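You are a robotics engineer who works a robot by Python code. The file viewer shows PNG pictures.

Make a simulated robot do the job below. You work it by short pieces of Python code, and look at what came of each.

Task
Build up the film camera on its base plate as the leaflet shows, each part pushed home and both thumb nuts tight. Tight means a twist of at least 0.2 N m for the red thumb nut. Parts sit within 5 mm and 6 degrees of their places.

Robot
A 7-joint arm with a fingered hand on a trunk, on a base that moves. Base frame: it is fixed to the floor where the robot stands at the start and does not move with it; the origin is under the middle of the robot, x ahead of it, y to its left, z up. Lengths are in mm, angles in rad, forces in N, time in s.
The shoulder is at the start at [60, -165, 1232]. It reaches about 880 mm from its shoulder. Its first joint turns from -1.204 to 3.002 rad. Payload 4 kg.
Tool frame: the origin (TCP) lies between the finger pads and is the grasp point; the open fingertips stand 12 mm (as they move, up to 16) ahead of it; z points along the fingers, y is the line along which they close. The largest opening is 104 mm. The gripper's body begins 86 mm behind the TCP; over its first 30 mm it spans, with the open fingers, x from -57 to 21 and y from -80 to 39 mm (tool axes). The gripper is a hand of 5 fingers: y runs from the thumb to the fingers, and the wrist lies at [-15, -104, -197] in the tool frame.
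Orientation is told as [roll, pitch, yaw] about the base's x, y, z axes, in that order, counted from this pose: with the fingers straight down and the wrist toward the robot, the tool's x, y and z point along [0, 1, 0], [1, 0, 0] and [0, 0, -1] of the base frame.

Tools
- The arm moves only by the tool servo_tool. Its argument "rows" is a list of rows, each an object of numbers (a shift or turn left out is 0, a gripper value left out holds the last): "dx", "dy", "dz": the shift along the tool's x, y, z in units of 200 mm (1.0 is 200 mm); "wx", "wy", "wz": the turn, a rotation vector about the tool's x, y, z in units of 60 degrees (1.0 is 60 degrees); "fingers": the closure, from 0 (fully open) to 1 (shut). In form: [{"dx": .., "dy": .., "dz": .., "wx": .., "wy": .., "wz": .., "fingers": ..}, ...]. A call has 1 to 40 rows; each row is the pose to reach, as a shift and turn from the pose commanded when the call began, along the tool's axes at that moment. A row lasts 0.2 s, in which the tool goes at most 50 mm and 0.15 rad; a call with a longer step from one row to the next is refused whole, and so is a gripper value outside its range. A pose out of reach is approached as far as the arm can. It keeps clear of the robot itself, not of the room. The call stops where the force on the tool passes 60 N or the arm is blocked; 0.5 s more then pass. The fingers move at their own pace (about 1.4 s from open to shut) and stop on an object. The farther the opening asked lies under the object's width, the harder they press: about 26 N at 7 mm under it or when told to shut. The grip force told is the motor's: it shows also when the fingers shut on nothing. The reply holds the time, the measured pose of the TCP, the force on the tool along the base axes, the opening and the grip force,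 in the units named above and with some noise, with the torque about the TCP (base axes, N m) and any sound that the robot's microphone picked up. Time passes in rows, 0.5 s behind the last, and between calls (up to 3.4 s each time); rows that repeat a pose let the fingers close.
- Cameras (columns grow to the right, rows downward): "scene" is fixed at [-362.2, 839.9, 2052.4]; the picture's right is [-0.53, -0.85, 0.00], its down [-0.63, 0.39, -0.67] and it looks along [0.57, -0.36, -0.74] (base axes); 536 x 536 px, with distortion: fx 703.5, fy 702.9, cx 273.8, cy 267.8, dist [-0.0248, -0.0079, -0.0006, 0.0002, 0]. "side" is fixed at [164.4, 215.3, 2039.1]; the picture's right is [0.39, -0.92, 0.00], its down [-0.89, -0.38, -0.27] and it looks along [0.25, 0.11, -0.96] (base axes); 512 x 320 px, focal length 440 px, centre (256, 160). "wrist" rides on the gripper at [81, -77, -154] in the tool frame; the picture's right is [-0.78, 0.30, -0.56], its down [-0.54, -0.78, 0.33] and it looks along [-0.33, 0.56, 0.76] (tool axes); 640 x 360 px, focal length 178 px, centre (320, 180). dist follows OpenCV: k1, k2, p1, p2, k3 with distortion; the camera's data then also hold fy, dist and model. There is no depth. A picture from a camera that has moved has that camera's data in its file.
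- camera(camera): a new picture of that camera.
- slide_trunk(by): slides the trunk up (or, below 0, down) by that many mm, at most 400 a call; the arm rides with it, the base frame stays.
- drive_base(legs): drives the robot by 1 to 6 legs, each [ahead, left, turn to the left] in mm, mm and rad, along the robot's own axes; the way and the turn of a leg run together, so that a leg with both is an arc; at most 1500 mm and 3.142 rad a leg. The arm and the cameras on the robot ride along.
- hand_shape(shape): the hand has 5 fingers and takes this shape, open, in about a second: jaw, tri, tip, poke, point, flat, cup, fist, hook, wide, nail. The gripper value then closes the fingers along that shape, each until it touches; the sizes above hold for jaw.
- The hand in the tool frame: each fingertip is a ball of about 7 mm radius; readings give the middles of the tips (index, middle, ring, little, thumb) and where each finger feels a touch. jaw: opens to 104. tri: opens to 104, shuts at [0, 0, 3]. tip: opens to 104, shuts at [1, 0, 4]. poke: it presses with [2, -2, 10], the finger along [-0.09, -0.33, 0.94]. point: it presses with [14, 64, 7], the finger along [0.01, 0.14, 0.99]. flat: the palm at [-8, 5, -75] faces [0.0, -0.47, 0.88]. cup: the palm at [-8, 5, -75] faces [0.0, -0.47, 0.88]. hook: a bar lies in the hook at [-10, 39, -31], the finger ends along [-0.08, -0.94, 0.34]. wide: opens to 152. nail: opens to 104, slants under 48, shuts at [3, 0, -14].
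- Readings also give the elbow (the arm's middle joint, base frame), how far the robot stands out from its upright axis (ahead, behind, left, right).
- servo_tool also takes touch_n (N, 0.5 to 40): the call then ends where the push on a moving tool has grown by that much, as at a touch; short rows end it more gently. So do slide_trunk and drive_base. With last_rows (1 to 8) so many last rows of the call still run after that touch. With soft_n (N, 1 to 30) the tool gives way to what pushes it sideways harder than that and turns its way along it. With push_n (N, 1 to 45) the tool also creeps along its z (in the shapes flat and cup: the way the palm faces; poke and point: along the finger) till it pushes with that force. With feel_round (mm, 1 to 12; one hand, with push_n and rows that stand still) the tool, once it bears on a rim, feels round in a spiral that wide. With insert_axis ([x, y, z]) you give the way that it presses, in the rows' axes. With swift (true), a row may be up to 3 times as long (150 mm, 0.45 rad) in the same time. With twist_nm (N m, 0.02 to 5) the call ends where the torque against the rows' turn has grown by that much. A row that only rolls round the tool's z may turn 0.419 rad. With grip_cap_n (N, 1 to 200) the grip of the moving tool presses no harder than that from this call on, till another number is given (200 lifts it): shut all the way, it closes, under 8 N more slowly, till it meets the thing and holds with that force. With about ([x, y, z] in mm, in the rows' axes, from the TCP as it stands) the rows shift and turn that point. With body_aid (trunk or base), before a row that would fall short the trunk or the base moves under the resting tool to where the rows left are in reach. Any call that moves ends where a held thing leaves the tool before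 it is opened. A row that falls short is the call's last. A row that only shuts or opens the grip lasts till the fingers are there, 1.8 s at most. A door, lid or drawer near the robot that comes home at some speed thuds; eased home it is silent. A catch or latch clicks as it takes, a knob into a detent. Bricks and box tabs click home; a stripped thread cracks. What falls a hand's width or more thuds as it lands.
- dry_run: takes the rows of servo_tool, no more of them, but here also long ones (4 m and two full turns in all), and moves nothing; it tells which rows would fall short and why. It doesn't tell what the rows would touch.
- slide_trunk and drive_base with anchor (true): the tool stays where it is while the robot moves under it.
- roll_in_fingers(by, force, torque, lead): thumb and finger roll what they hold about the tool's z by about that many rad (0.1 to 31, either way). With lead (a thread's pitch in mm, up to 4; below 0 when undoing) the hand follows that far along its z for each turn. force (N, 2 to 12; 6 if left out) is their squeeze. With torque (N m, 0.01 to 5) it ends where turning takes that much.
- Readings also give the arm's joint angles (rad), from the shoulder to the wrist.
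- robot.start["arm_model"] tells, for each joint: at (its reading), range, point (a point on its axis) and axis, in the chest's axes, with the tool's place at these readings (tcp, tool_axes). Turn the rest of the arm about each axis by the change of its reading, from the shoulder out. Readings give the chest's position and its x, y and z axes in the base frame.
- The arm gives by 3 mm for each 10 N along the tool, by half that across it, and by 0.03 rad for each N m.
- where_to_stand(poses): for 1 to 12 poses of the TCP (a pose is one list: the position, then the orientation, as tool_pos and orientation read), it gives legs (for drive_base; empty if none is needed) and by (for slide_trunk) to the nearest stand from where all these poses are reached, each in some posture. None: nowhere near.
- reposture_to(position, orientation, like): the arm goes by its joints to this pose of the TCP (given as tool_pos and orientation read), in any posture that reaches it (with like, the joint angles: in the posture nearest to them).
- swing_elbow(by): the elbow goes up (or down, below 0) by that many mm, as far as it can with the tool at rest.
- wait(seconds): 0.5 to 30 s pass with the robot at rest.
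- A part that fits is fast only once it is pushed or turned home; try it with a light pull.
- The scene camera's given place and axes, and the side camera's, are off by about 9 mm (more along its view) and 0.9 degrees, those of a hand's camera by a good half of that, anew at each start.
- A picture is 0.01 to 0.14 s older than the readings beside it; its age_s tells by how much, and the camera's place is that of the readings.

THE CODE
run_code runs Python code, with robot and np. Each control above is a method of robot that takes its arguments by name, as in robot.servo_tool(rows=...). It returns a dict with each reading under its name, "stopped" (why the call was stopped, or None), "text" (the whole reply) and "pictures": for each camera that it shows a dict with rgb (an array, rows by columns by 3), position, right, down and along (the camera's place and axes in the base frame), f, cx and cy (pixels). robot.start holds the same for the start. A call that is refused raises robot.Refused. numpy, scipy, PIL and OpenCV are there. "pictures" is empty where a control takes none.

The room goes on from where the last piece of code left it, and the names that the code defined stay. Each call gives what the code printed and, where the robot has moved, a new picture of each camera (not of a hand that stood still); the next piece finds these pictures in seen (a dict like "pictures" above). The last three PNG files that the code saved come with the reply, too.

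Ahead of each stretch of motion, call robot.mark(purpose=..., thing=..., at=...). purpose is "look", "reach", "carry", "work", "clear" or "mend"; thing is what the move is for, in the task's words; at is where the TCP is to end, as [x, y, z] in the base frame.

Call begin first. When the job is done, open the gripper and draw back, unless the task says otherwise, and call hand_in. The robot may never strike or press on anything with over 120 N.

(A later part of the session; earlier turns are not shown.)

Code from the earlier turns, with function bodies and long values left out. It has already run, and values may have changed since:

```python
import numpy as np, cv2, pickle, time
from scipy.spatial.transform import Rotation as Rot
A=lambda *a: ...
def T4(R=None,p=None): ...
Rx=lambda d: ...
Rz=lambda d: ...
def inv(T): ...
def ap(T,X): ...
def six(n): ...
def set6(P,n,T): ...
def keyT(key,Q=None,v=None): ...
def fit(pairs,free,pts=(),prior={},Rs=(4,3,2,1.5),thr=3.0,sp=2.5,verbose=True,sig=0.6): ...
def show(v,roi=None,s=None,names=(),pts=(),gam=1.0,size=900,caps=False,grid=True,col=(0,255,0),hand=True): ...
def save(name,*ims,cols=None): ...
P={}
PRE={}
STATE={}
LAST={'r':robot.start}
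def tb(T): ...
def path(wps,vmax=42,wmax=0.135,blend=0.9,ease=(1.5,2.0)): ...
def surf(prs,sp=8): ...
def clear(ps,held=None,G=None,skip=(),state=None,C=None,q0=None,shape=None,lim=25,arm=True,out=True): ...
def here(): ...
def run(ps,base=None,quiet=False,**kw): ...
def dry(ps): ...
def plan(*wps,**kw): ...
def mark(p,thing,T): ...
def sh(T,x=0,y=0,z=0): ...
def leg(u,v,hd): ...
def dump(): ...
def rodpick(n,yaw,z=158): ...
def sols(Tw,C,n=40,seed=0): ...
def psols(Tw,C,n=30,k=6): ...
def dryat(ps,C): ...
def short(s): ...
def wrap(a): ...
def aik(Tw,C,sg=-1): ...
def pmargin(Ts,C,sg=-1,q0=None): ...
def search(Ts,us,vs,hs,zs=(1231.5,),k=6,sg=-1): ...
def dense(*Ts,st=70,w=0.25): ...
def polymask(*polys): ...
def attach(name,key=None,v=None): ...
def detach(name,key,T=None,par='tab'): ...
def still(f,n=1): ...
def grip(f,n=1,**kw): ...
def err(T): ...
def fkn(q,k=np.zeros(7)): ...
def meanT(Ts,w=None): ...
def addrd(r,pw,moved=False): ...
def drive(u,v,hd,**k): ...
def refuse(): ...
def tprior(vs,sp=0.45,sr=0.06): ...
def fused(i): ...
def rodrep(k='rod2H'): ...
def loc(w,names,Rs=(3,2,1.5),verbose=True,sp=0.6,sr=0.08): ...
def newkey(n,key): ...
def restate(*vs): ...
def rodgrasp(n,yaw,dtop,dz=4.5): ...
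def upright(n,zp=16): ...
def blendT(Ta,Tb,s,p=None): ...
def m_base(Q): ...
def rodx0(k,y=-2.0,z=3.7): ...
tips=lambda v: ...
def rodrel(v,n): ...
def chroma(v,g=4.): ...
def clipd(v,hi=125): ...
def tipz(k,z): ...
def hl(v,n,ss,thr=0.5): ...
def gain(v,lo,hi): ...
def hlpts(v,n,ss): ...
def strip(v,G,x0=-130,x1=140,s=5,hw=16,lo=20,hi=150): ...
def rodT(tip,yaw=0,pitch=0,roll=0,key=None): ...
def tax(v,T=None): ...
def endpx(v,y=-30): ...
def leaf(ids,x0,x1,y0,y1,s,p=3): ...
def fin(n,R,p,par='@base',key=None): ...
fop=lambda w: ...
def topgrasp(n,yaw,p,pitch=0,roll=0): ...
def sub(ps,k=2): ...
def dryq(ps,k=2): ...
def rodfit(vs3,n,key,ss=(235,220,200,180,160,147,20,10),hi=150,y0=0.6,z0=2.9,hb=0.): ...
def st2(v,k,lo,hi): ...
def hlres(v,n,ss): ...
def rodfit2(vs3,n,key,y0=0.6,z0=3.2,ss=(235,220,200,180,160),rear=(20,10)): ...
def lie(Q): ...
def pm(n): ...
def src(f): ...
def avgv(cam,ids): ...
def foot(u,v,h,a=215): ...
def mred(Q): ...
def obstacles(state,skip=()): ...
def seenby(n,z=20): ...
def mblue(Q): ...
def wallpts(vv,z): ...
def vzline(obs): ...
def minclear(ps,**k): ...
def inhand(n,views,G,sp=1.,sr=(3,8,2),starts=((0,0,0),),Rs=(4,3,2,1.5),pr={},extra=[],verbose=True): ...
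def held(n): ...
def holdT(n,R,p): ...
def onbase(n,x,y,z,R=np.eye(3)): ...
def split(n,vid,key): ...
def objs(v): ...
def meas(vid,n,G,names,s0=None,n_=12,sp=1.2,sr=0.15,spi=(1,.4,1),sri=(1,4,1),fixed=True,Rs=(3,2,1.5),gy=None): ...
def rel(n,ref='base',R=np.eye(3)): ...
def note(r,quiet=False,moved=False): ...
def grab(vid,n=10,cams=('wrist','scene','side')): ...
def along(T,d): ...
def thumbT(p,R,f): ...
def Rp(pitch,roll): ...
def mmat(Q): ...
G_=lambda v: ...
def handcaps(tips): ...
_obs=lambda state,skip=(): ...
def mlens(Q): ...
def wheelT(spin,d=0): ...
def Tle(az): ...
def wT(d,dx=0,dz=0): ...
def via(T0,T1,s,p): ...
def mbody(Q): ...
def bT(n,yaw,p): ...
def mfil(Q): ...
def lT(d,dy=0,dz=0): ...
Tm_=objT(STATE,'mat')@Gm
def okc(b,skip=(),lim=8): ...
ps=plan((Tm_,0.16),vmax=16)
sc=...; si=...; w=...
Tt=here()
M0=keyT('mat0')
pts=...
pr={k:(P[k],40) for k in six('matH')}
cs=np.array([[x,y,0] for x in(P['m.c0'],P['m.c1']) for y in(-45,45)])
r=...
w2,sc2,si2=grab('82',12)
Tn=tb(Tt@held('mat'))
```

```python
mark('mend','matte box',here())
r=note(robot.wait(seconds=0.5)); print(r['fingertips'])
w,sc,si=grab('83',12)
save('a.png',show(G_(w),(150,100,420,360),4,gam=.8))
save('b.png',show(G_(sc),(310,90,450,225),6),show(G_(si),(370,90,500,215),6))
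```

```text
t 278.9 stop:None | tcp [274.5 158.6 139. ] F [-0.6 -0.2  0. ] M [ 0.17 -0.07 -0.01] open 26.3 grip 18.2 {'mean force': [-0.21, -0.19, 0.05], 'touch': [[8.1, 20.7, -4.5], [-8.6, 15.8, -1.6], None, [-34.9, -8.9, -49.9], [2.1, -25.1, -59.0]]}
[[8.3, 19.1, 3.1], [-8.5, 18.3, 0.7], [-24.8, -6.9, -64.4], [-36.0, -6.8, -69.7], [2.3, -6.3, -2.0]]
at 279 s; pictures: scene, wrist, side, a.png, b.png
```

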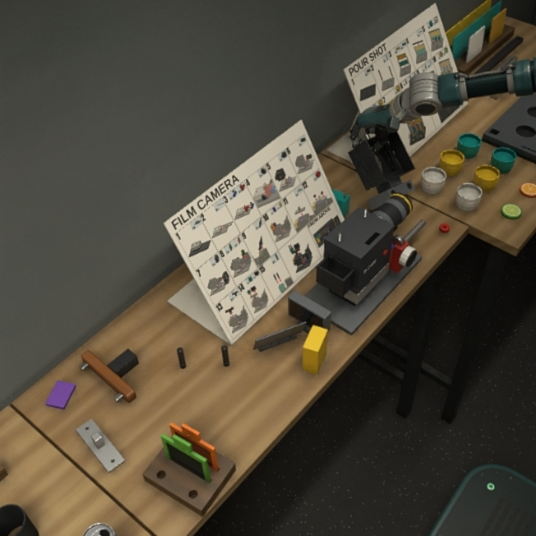

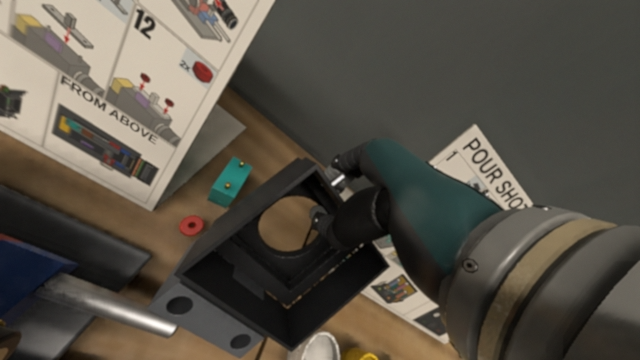

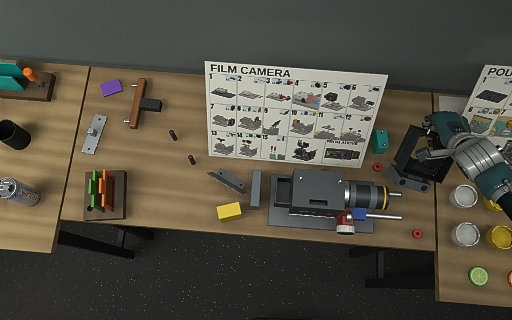

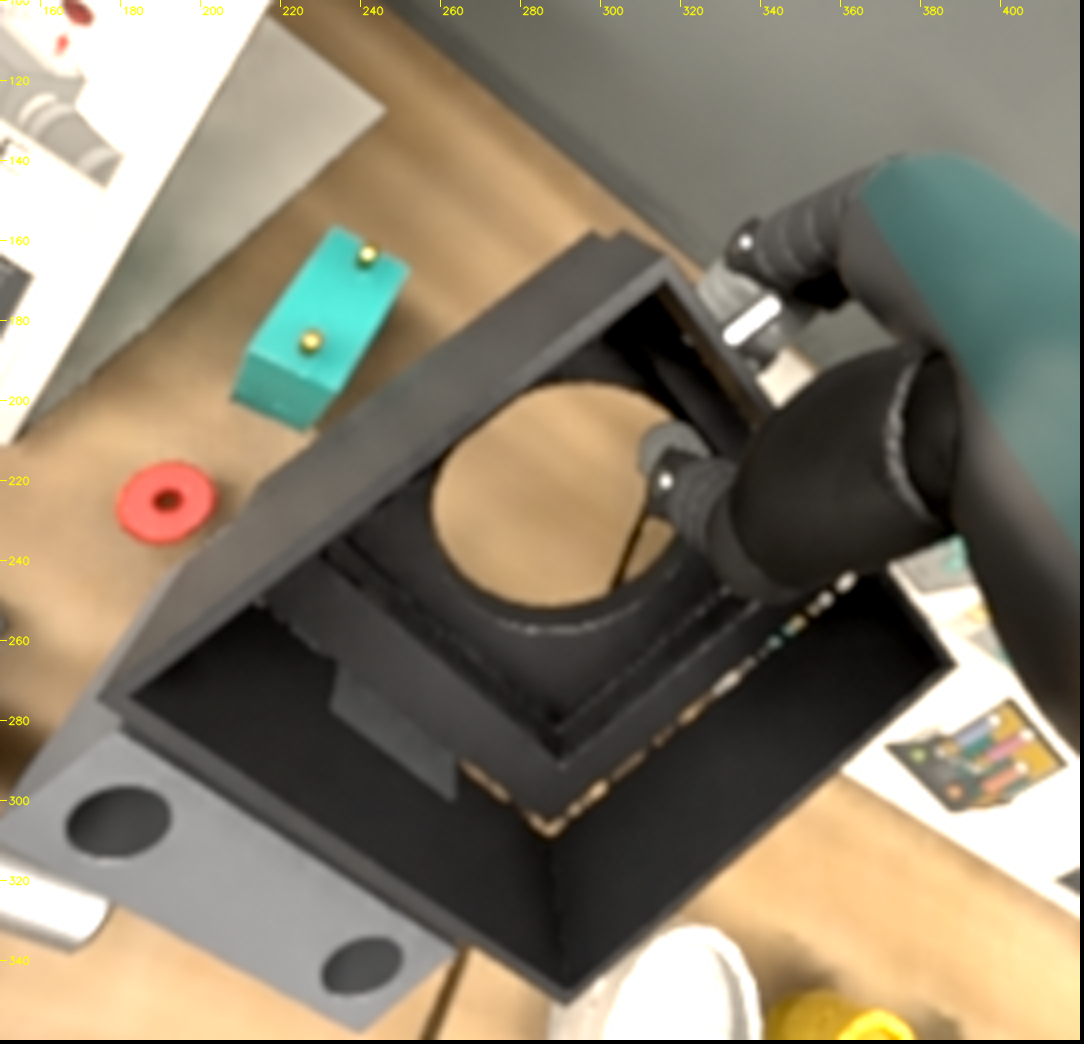

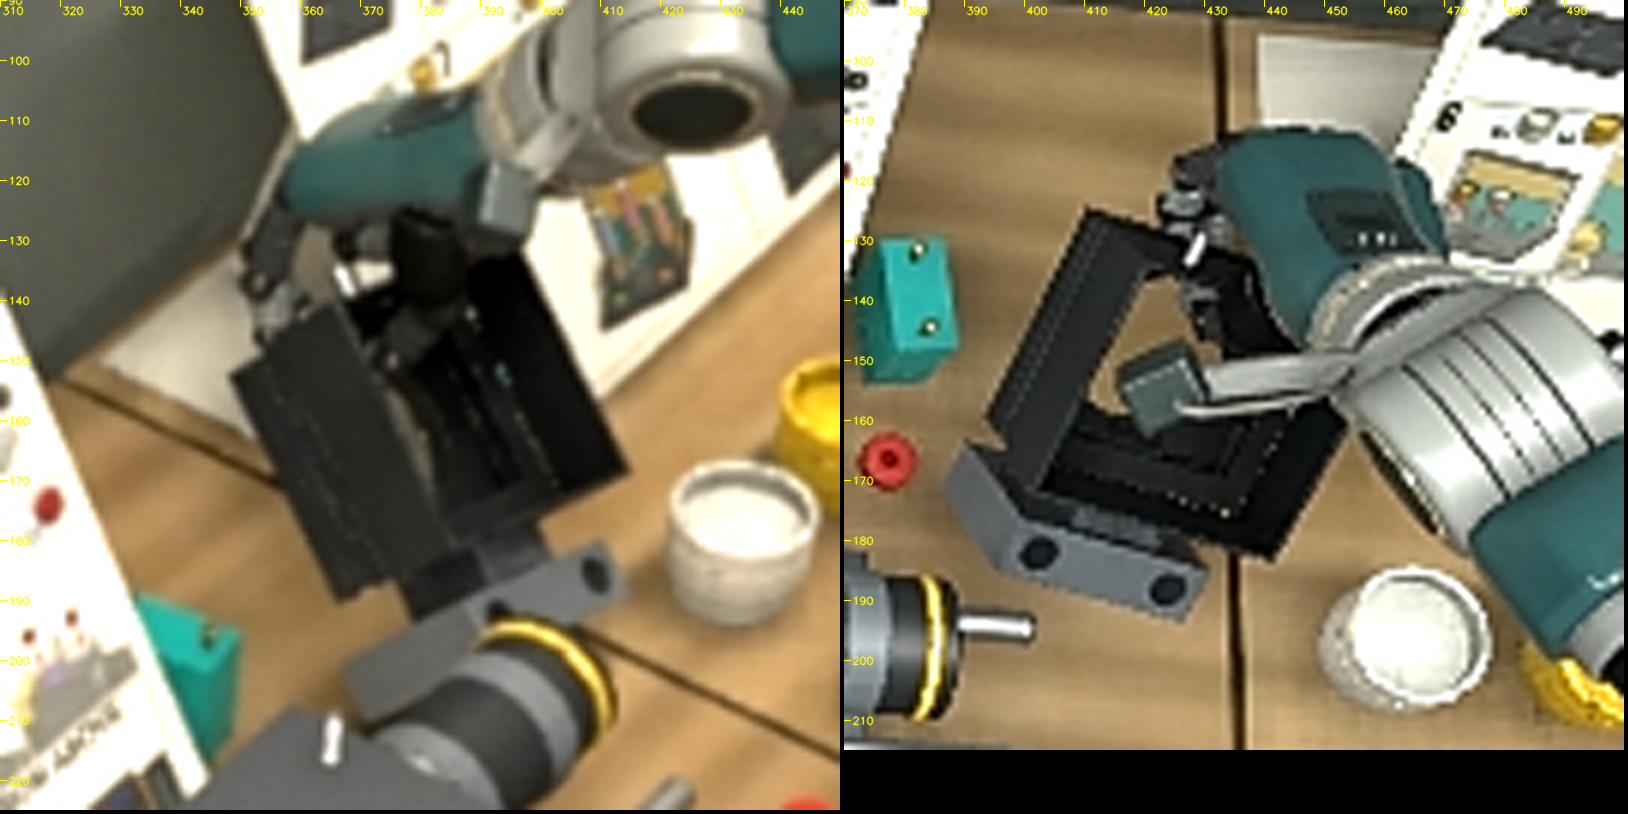

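```python
Tt=here(); newkey('mat','matH83'); restate(w,sc,si)
pts=[(w,'mat',A(0,-P['m.wy'],P['m.z1']),A(298,158),1),(w,'mat',A(P['m.L'],-P['m.hy'],P['m.h0']),A(174.5,274),1),(w,'mat',A(P['m.L'],-P['m.hy'],P['m.h1']),A(316.5,164),1),(w,'mat',A(P['m.c1'],-30,12),A(179.8,305.3),1),(w,'mat',A(P['m.c1'],30,12),A(240.5,341.3),1),(w,'mat',A(P['m.L'],P['m.hy'],P['m.h1']),A(389,266),1),(w,'mat',A(P['m.L'],P['m.hy'],P['m.h0']),A(291.5,351),1)]
fit([],six('matH83'),pts=pts,prior={k:(P[k],40) for k in six('matH83')},Rs=(5,5,5))
fit([(G_(v),['mat']) for v in (w,sc,si)],six('matH83'),prior={k:(P[k],5) for k in six('matH83')},Rs=(4,3,2,1.5),sp=2)
Tn=tb(Tt@held('mat')); print(Tn.round(2),Rot.from_matrix((tb(M0)[:3,:3].T@Tn[:3,:3])).as_euler('xyz',degrees=True)); print(ap(Tn,cs))
print('contacts in box frame',ap(inv(held('mat')),[c for c in LAST['r']['touch'] if c])); print('tips',ap(inv(held('mat')),LAST['r']['fingertips']))
clear([(here(),None)],held='mat',arm=False,lim=60)
save('a.png',show(G_(w),(150,100,420,360),4,['mat'],gam=.8))
save('b.png',show(G_(sc),(310,90,450,225),6,['mat']),show(G_(si),(370,90,500,215),6,['mat']))
```

```text
n 14 med|e| 0.29 matH83.x=-1.66(0.40) matH83.y=-9.62(0.38) matH83.z=-26.33(0.83) matH83.rx=49.30(0.44) matH83.ry=17.57(0.37) matH83.rz=6.44(0.35)
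n 1453 med|e| 0.51 matH83.x=-1.39(0.06) matH83.y=-9.89(0.05) matH83.z=-27.63(0.12) matH83.rx=49.26(0.07) matH83.ry=17.21(0.06) matH83.rz=6.42(0.05)
[[  0.09   0.97   0.24 239.83]
 [ -0.65  -0.13   0.75  68.46]
 [  0.76  -0.22   0.62  54.39]
 [  0.     0.     0.     1.  ]] [-19.89 -49.08   2.8 ]
[[194.63  87.65  49.  ]
 [281.55  75.76  28.95]
 [200.95  39.55 104.97]
 [287.88  27.66  84.91]]
contacts in box frame [[ -1.05 -10.47 143.98]
 [  0.21   7.13 143.65]
 [ 54.38  27.44 160.62]
 [ 70.24  -6.15 142.33]]
tips [[ -6.09  -8.7  138.34]
 [ -3.14   6.97 144.2 ]
 [ 64.28  14.32 167.42]
 [ 68.78  23.85 173.93]
 [ 13.68   1.53 123.78]]
clear(1): rod1* 29(HELD@0), table* 29(HELD@0), nut1* 42(HELD@0), lens* 45(HELD@0), teal* 48(HELD@0), base* 51(HELD@0), leaf2* 54(HELD@0)
at 279 s; pictures: a.png, b.png
```

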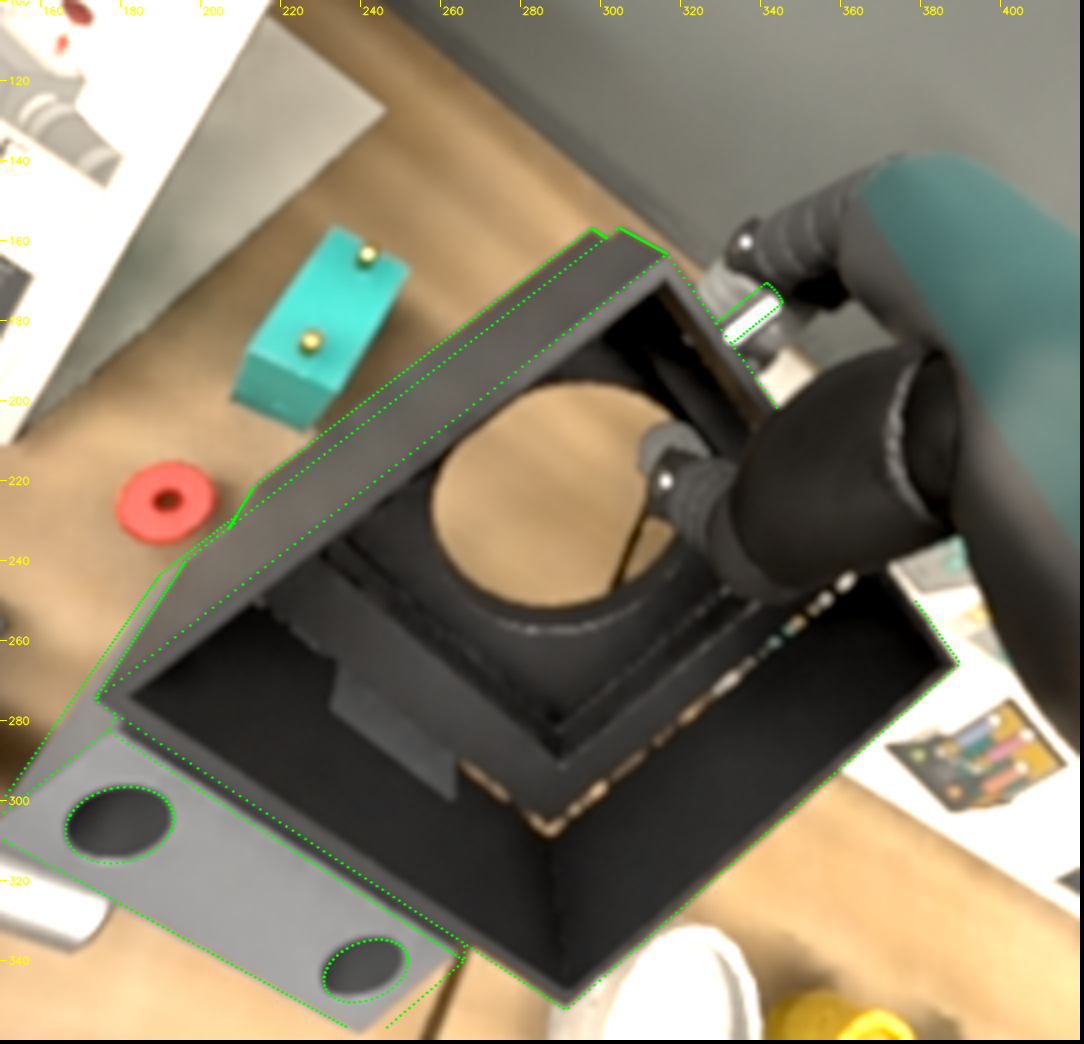

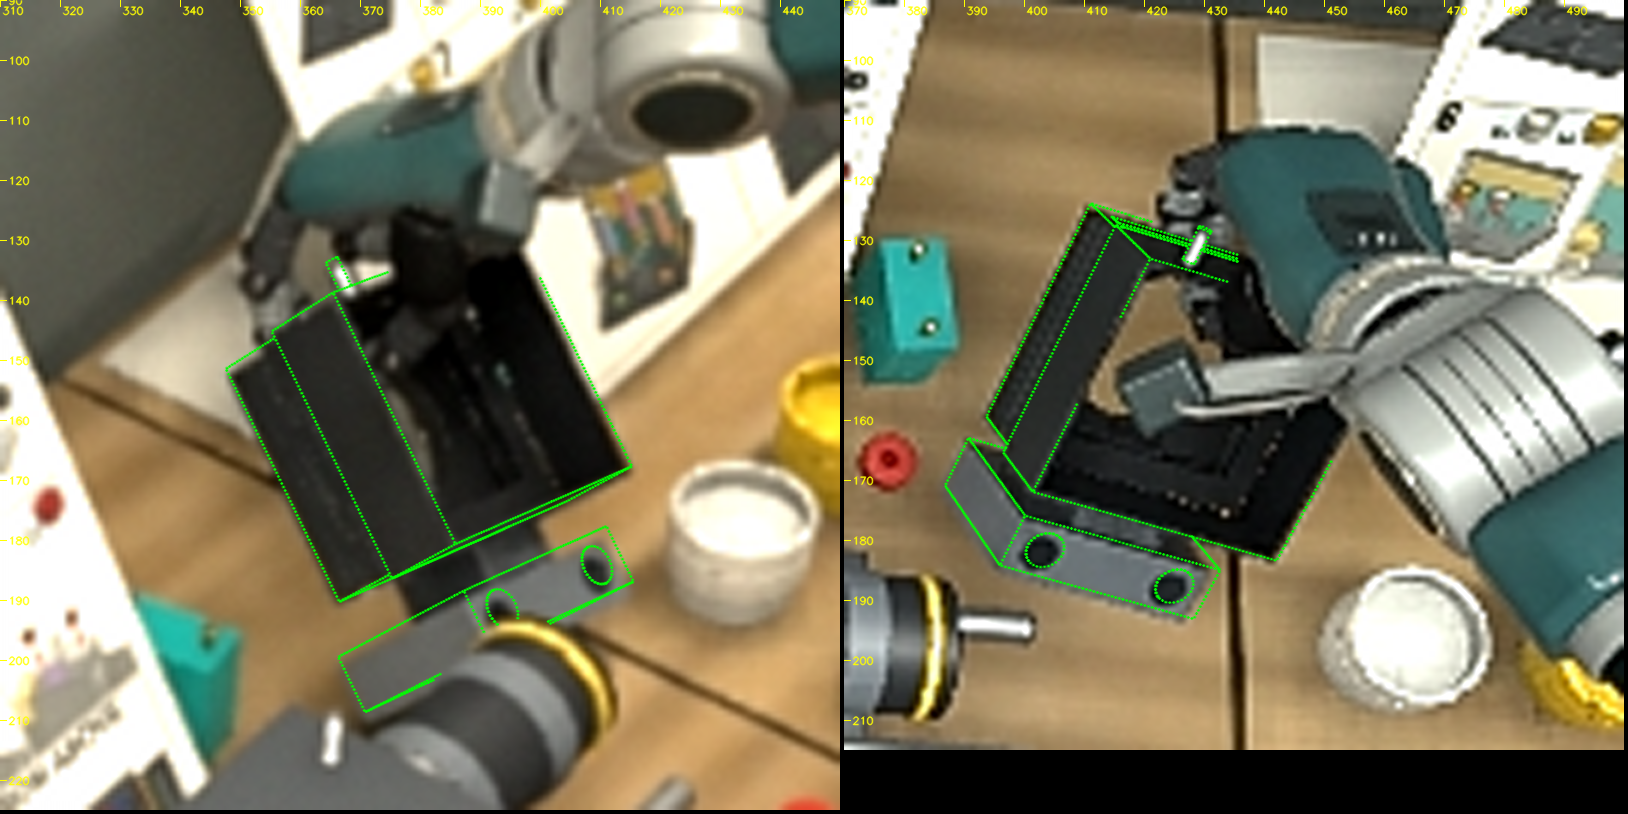

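```python
G0=held('mat'); PRE['matH83']=G0; set6(P,'matH83',np.eye(4))
print(inv(G0).round(2), ap(inv(G0),[[-15,-104,-197],[81,-77,-154]]).round())
T1=bT('mat',-62,(262,172,16))
ps=[(T,None) for T,f in plan((T1,1),vmax=14,wmax=0.075,ease=(2.5,2.5))]
b=clear(ps,held='mat',lim=40); s_=dryq(ps); print(s_)
nxt=[(T,None) for T,f in path([(T1,1),(bT('mat',-25,(278,70,45)),1),(onbase('mat',262,0.4,40.3),1),(onbase('mat',160,0.4,40.3),1)])]
clear(nxt,held='mat',q0=clear.qs[-1]); print(dryq(ps+nxt))
```

```text
[[ -0.03  -0.61  -0.79   8.32]
 [ -0.95  -0.22   0.21   2.75]
 [ -0.3    0.76  -0.58 128.12]
 [  0.     0.     0.     1.  ]] [[228.  -2. 167.]
 [174. -90. 134.]]
clear(17): table* 7(HELD@9), teal* 12(HELD@12), rod1* 20(HELD@6), nut1* 22(HELD@7), next* 24(HELD@16), cups* 25(HELD@12), leaf2* 30(HELD@16) | ik err 0.000, margins [1.25 1.27 0.51 1.01 1.53 1.4  1.81], qend [ 0.53  0.88 -0.59  1.36 -0.32  0.23  0.99]
OK
clear(13): lens* -4(HELD@12), rod1* -4(HELD@10), rod2* -3(HELD@12), lens 2(thumb@12), blue* 4(HELD@12), cups* 14(HELD@2), teal* 14(HELD@0), table* 18(HELD@0), next* 24(HELD@0) | ik err 0.001, margins [1.68 1.3  1.76 0.98 2.44 0.48 1.85], qend [ 0.73  0.94 -0.81  1.26 -0.42  1.33  1.15]
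OK
at 279 s; pictures: scene, wrist, side
```

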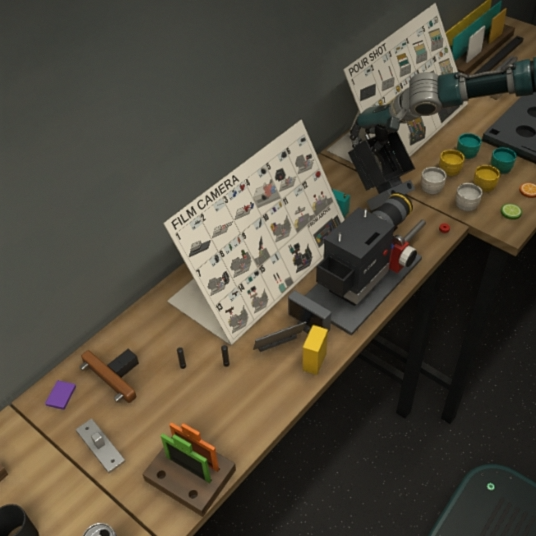

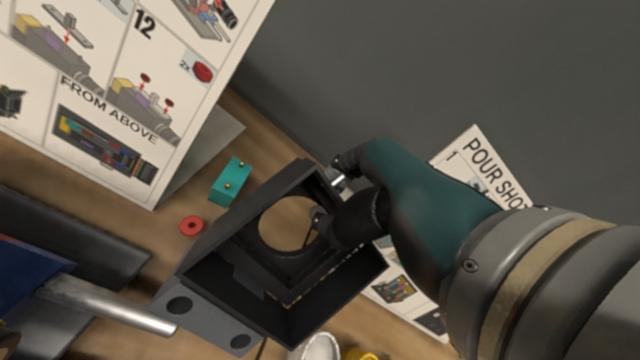

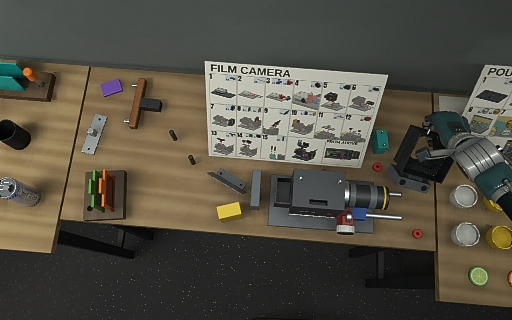

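```python
T1=bT('mat',-66,(274,168,20))
ps=[(T,None) for T,f in plan((sh(blendT(here(),T1,0.5),0,0,6),1),(T1,1),vmax=14,wmax=0.075,ease=(2.5,2.5))]
b=clear(ps,held='mat',lim=30); s_=dryq(ps); print(s_)
if s_=='OK':
    run(ps+[ps[-1]]*2); print(LAST['r']['fingertips'])
    w,sc,si=meas('84','mat',G0,['leaf','leaf2','nut1','rod1','rod2','base','lens'],spi=(3,3,3),sri=(4,4,4),Rs=(6,4,3,2,1.5)); print(tb(here()@held('mat')).round(2))
    save('a.png',show(G_(w),(130,100,420,360),4,['mat'],gam=.8))
    save('b.png',show(G_(sc),'mat',6,['mat']),show(G_(si),'mat',6,['mat']))
```

```text
clear(16): table* 14(HELD@9), cups* 17(HELD@12), teal* 20(HELD@10), next* 22(HELD@15), rod1* 22(HELD@6), leaf2* 25(HELD@15), nut1* 30(HELD@5) | ik err 0.001, margins [1.24 1.25 0.51 0.98 1.53 1.4  1.63], qend [ 0.45  0.85 -0.47  1.42 -0.61  0.16  1.23]
OK
t 282.6 stop:None | tcp [279.9 160.5 148.1] F [ 0.1  0.6 -2.8] M [ 0.05  0.03 -0.03] open 21.1 grip 24.0 {'mean force': [0.1, 0.01, -2.83], 'touch': [[8.6, 16.5, -6.2], [-9.5, 13.9, -1.2], None, [-34.8, -8.8, -51.8], [4.7, -21.9, -61.5]]}
[[8.2, 16.7, 2.5], [-8.4, 16.2, 2.0], [-24.6, -4.1, -66.2], [-37.4, -5.1, -70.6], [0.3, -7.1, 0.2]]
loc [ 0.06 -1.56  0.63 -0.07  0.01 -0.1 ] inhand [ 0.42 -2.03 -1.32  2.95  0.72 -0.52]
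[[  0.41   0.91  -0.03 278.47]
 [ -0.91   0.41   0.05 157.76]
 [  0.06   0.     1.    16.94]
 [  0.     0.     0.     1.  ]]
at 283 s; pictures: scene, wrist, side, a.png, b.png
```

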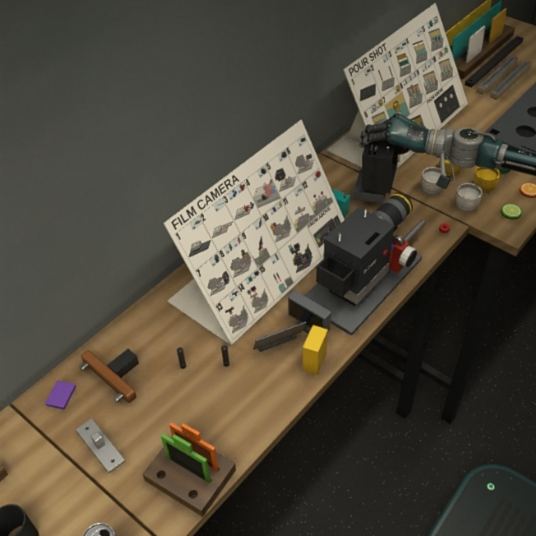

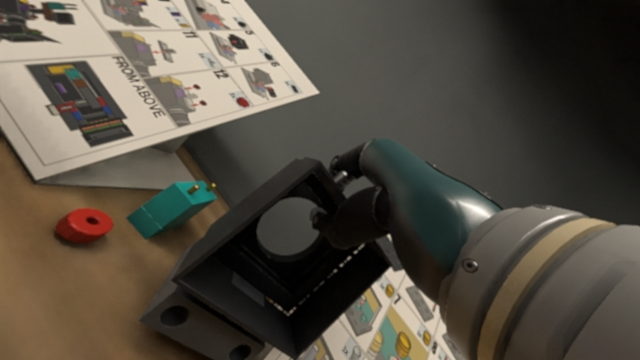

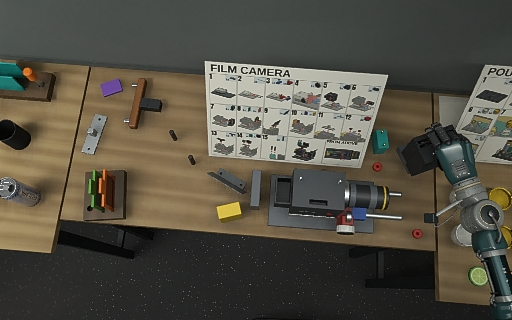

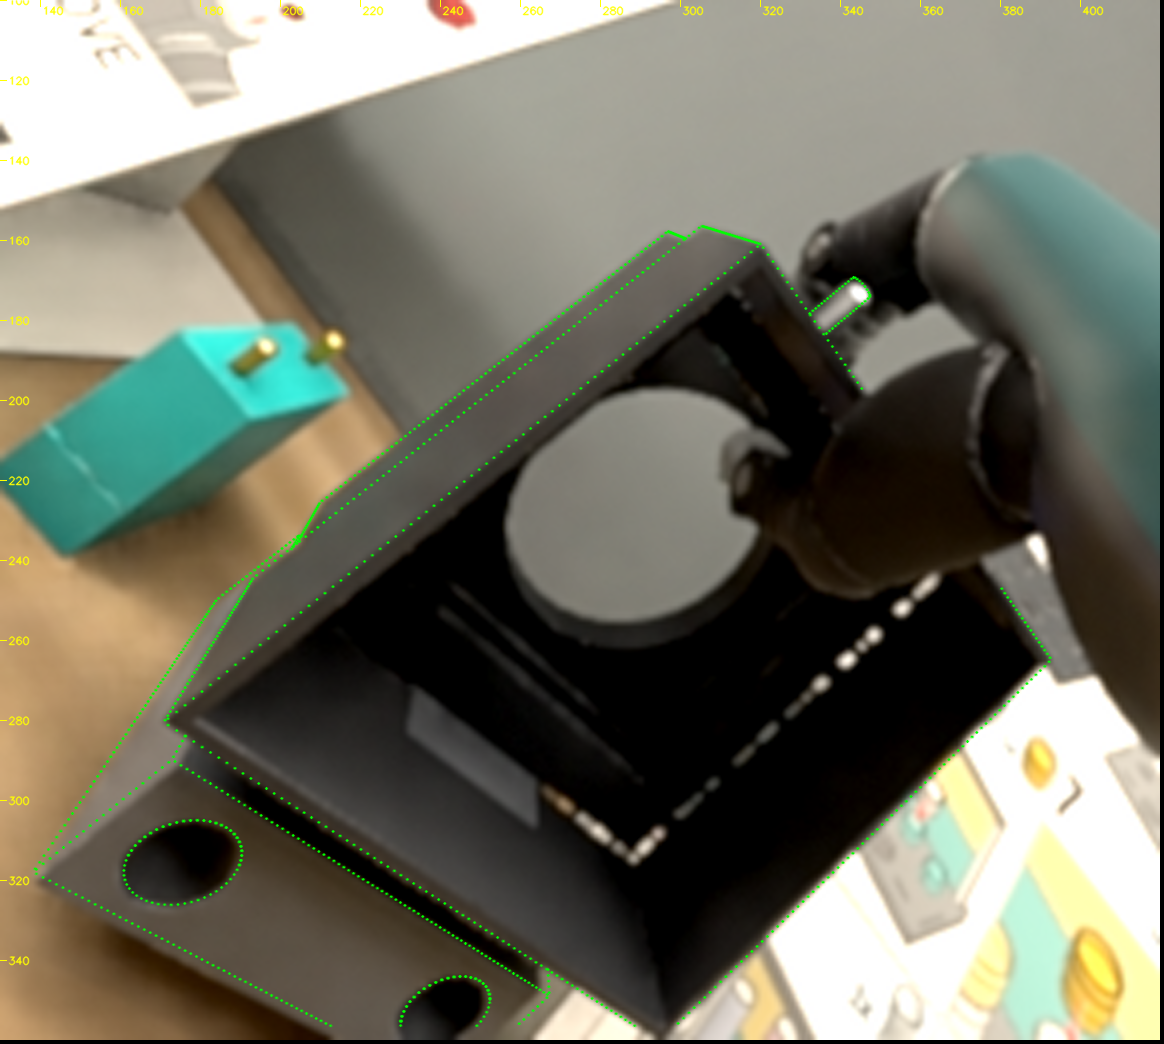

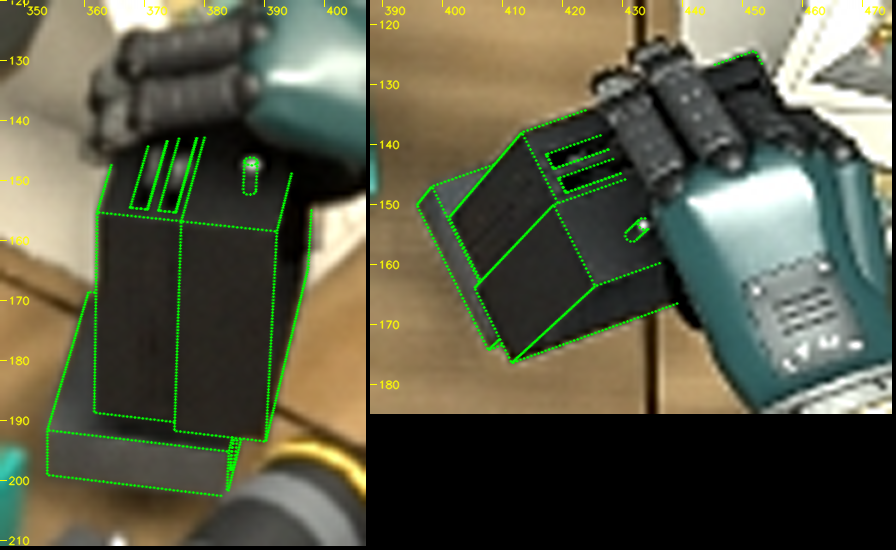

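```python
G0=held('mat'); Tpre=onbase('mat',258,0.4,40.3)
ps=[(T,None) for T,f in plan((bT('mat',-35,(278,85,42)),1),(onbase('mat',268,12,43,Rz(-5)),1),(Tpre,1,10),vmax=22,wmax=0.09,ease=(2.5,2.5))]
b=clear(ps,held='mat',lim=30); s_=dryq(ps+[(onbase('mat',156,0.4,40.3),None)]); print(s_)
save('c.png',leaf(['wr84'],315,421,5,90,12))
if s_=='OK' and okc(b,lim=6):
    mark('carry','matte box',onbase('mat',156,0.4,40.3)); run(ps); BL=['base','leaf','red','body','wheel','blue','rod1','rod2','lens']
    w,sc,si=meas('85','mat',G0,BL,s0=(0,0,0),spi=(2,2,2),sri=(3,3,3),Rs=(5,4,3,2,1.5)); rel('mat')
    save('a.png',show(gain(w,0,170),(100,60,420,360),4,['mat']+BL,gam=.8))
    save('b.png',show(G_(sc),(370,130,470,260),7,['mat','rod1','rod2']),show(G_(si),(370,150,480,250),7,['mat','rod1','rod2']))
```

```text
clear(16): cups* 8(HELD@2), rod1* 8(HELD@8), rod2* 10(HELD@15), table* 17(HELD@0), next* 21(HELD@0), leaf2* 26(HELD@0), teal* 28(HELD@0) | ik err 0.002, margins [1.56 1.26 2.02 0.91 2.28 0.32 1.8 ], qend [ 0.69  0.88 -0.55  0.94 -0.53  1.69  1.17]
OK
px/mm [1.04 1.23 1.51]
t 286.2 stop:None | tcp [263.9  -0.7 172.1] F [ 0.3  0.5 -2.5] M [0.02 0.08 0.03] open 20.4 grip 24.1 {'touch': [[8.6, 16.1, -6.0], [-9.4, 11.5, -1.9], None, [-36.4, -10.4, -51.8], [7.0, -19.5, -66.9]]}
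loc [ 0.99  1.03  0.46  0.08 -0.38  0.17] inhand [ 0.18 -2.61 -2.34  3.77  3.67  1.49]
mat in base [268.51  -8.05  42.74] [-3.41 -4.06  0.29]
at 286 s; pictures: scene, wrist, side, c.png, a.png, b.png
```

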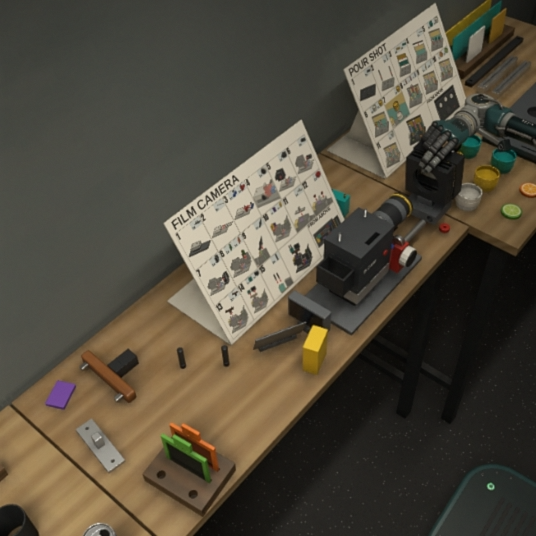

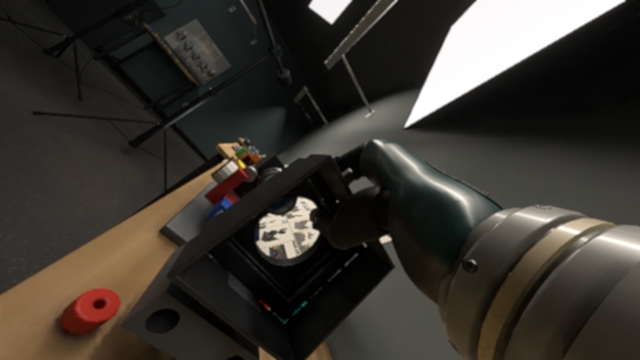

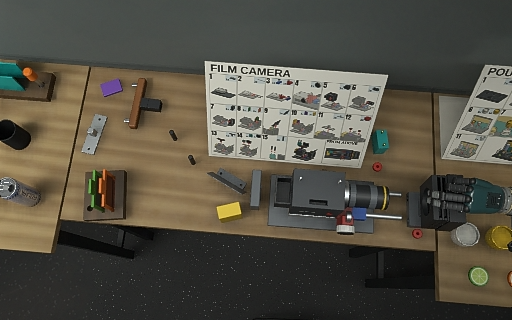

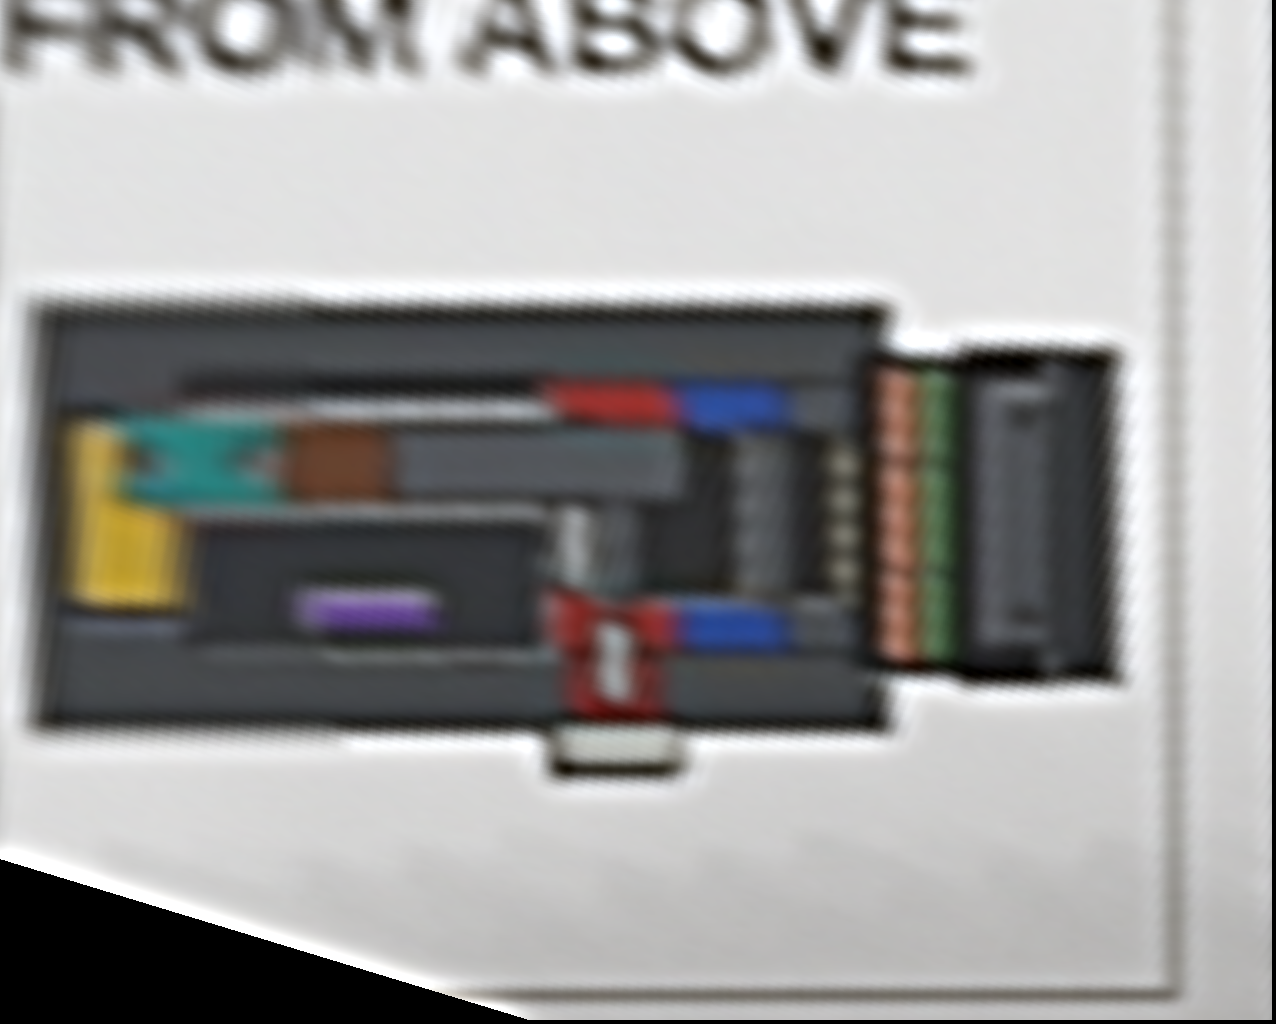

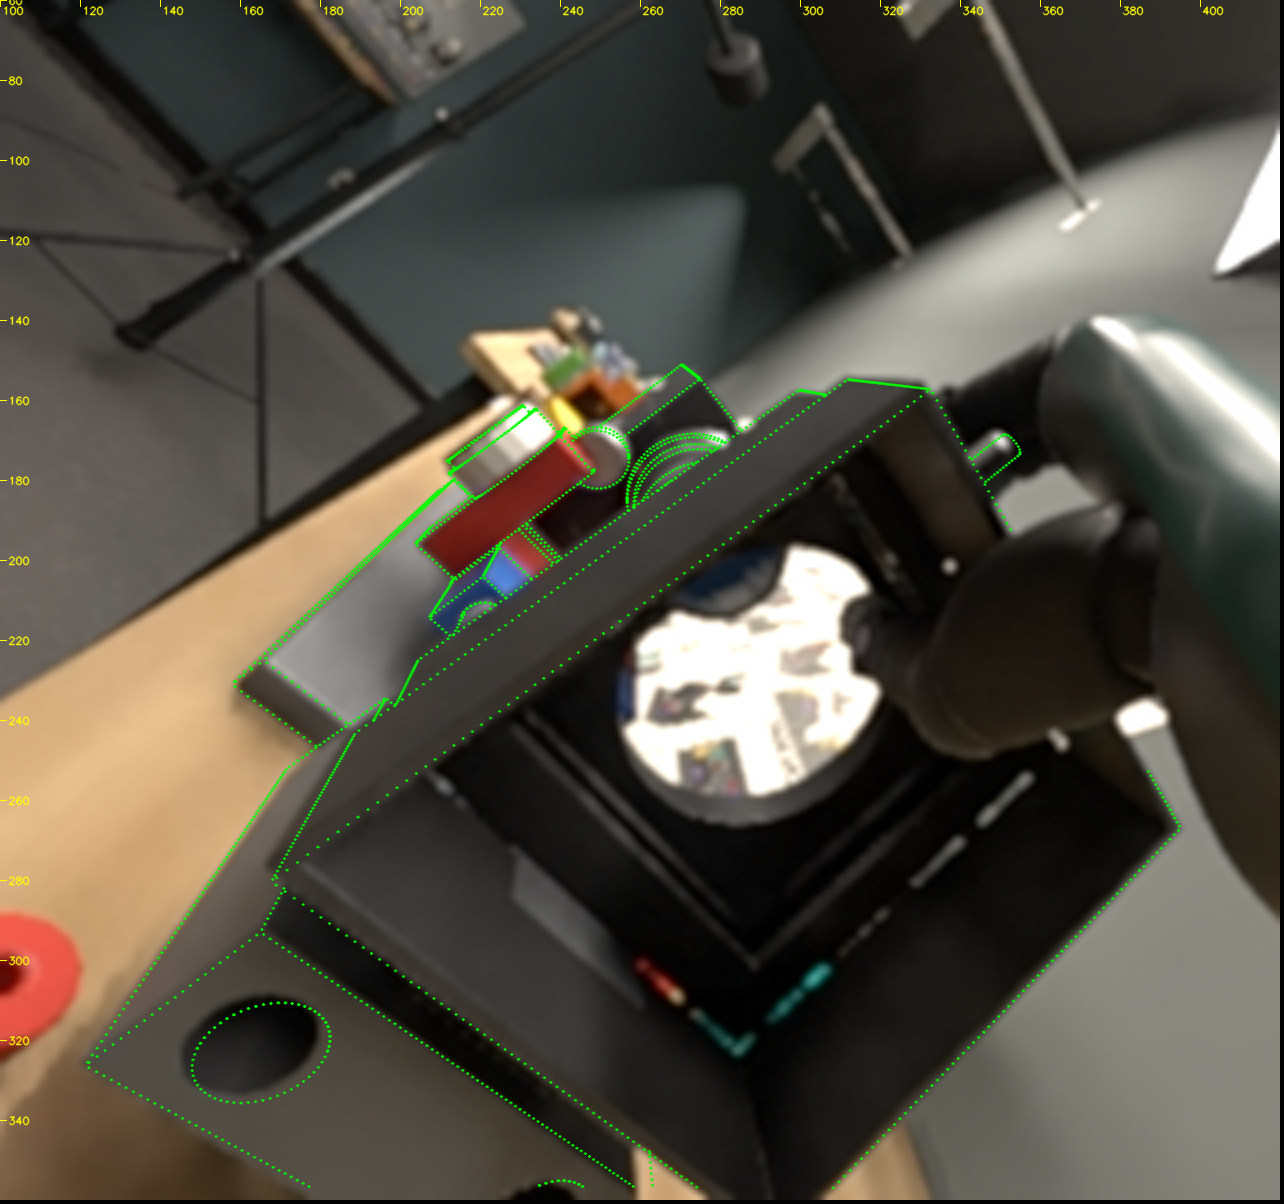

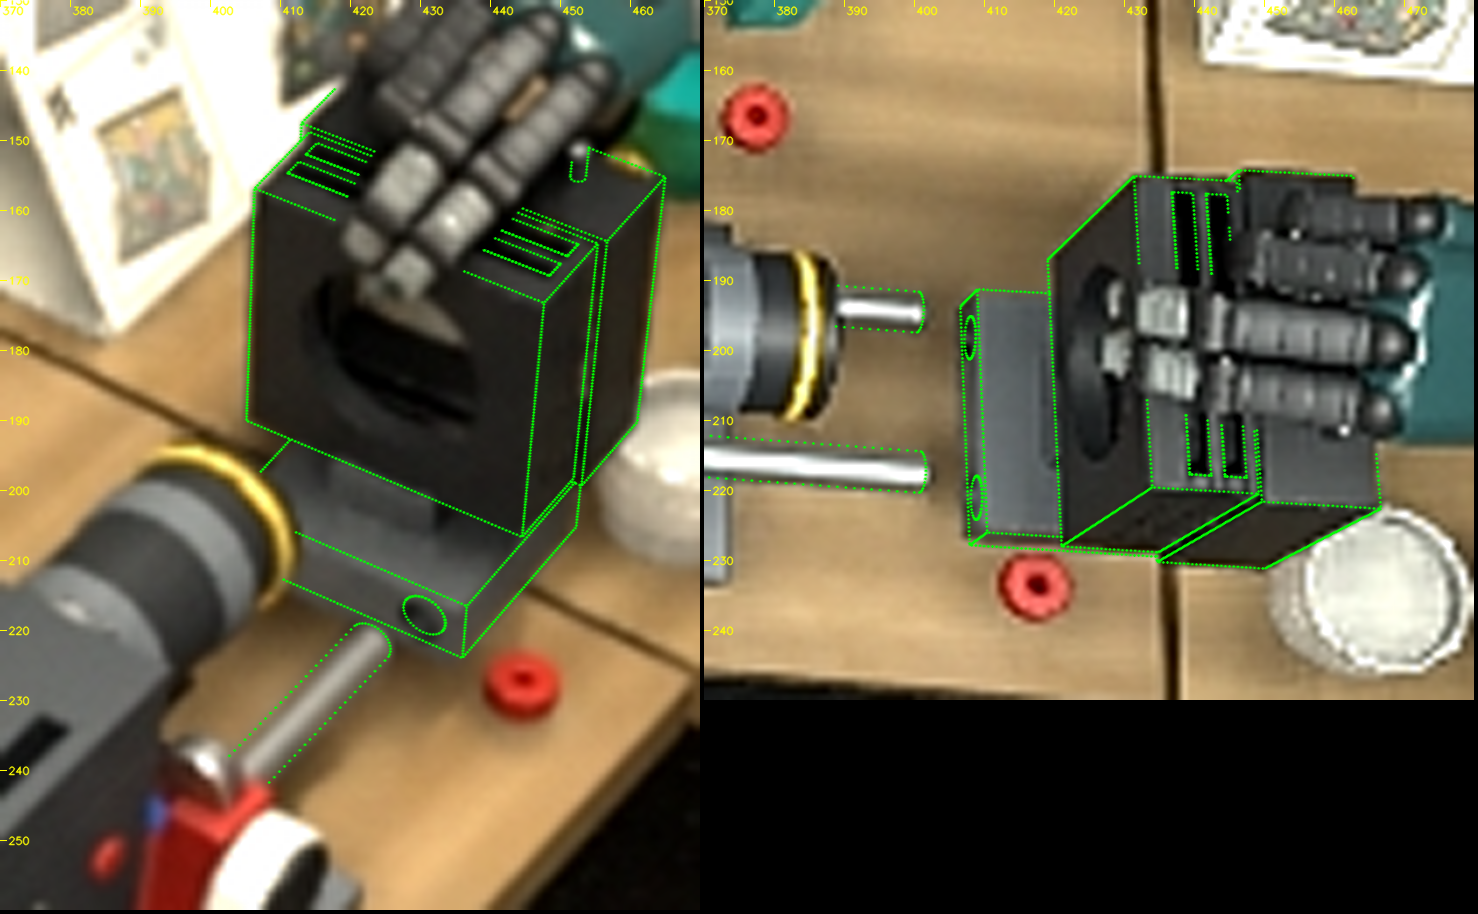

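```python
key=STATE['mat']; fit([(G_(v),['mat']) for v in (w,sc,si)],six(key),prior={k:(P[k],3) for k in six(key)},Rs=(4,3,2,1.5),sp=2,pts=[(w,'mat',A(P['m.c1'],-30,12),A(162.5,321.3),0.5)])
rel('mat'); G1=held('mat'); print('tips',ap(inv(G1),LAST['r']['fingertips']),'touch',ap(inv(G1),[c for c in LAST['r']['touch'] if c]))
ps=[(T,None) for T,f in plan((onbase('mat',257,0.4,40.3),1),vmax=6,wmax=0.03)]; run(ps)
w,sc,si=meas('86','mat',G1,BL,s0=(0,0,0),spi=(2,2,2),sri=(3,3,3),Rs=(5,4,3,2,1.5)); rel('mat')
save('a.png',show(gain(w,0,170),(100,120,420,360),4,['mat']+BL,gam=.8))
save('b.png',show(G_(sc),(370,130,470,260),7,['mat','rod1','rod2']),show(G_(si),(370,150,480,250),7,['mat','rod1','rod2']))
```

```text
n 1437 med|e| 0.37 matH85.x=0.08(0.06) matH85.y=-2.77(0.04) matH85.z=-2.19(0.10) matH85.rx=3.91(0.08) matH85.ry=4.18(0.05) matH85.rz=1.59(0.05)
mat in base [269.01  -8.75  42.66] [-3.79 -4.27  0.59]
tips [[ -6.37  -7.7  137.4 ]
 [ -4.79   8.14 144.76]
 [ 63.69   9.38 165.92]
 [ 69.17  20.36 171.71]
 [  7.97   5.01 123.96]] touch [[ -1.17 -10.91 143.19]
 [ -0.58   8.08 144.08]
 [ 55.78  25.79 158.53]
 [ 69.2  -16.04 142.27]]
t 287.8 stop:None | tcp [260.6  -1.1 169.3] F [-0.2  0.1 -2.7] M [ 0.04  0.09 -0.01] open 14.1 grip 23.7 {'touch': [[10.6, 13.5, -10.7], [-10.0, 8.0, -3.8], [-25.3, -11.1, -47.8], None, [-1.8, -4.0, -2.6]]}
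loc [-0.08  1.34  0.33  0.12 -0.15  0.07] inhand [-0.46 -2.88 -3.84  4.01  0.22  0.87]
mat in base [269.23  -1.84  39.27] [-1.49 -3.31 -1.27]
at 288 s; pictures: scene, wrist, side, a.png, b.png
```

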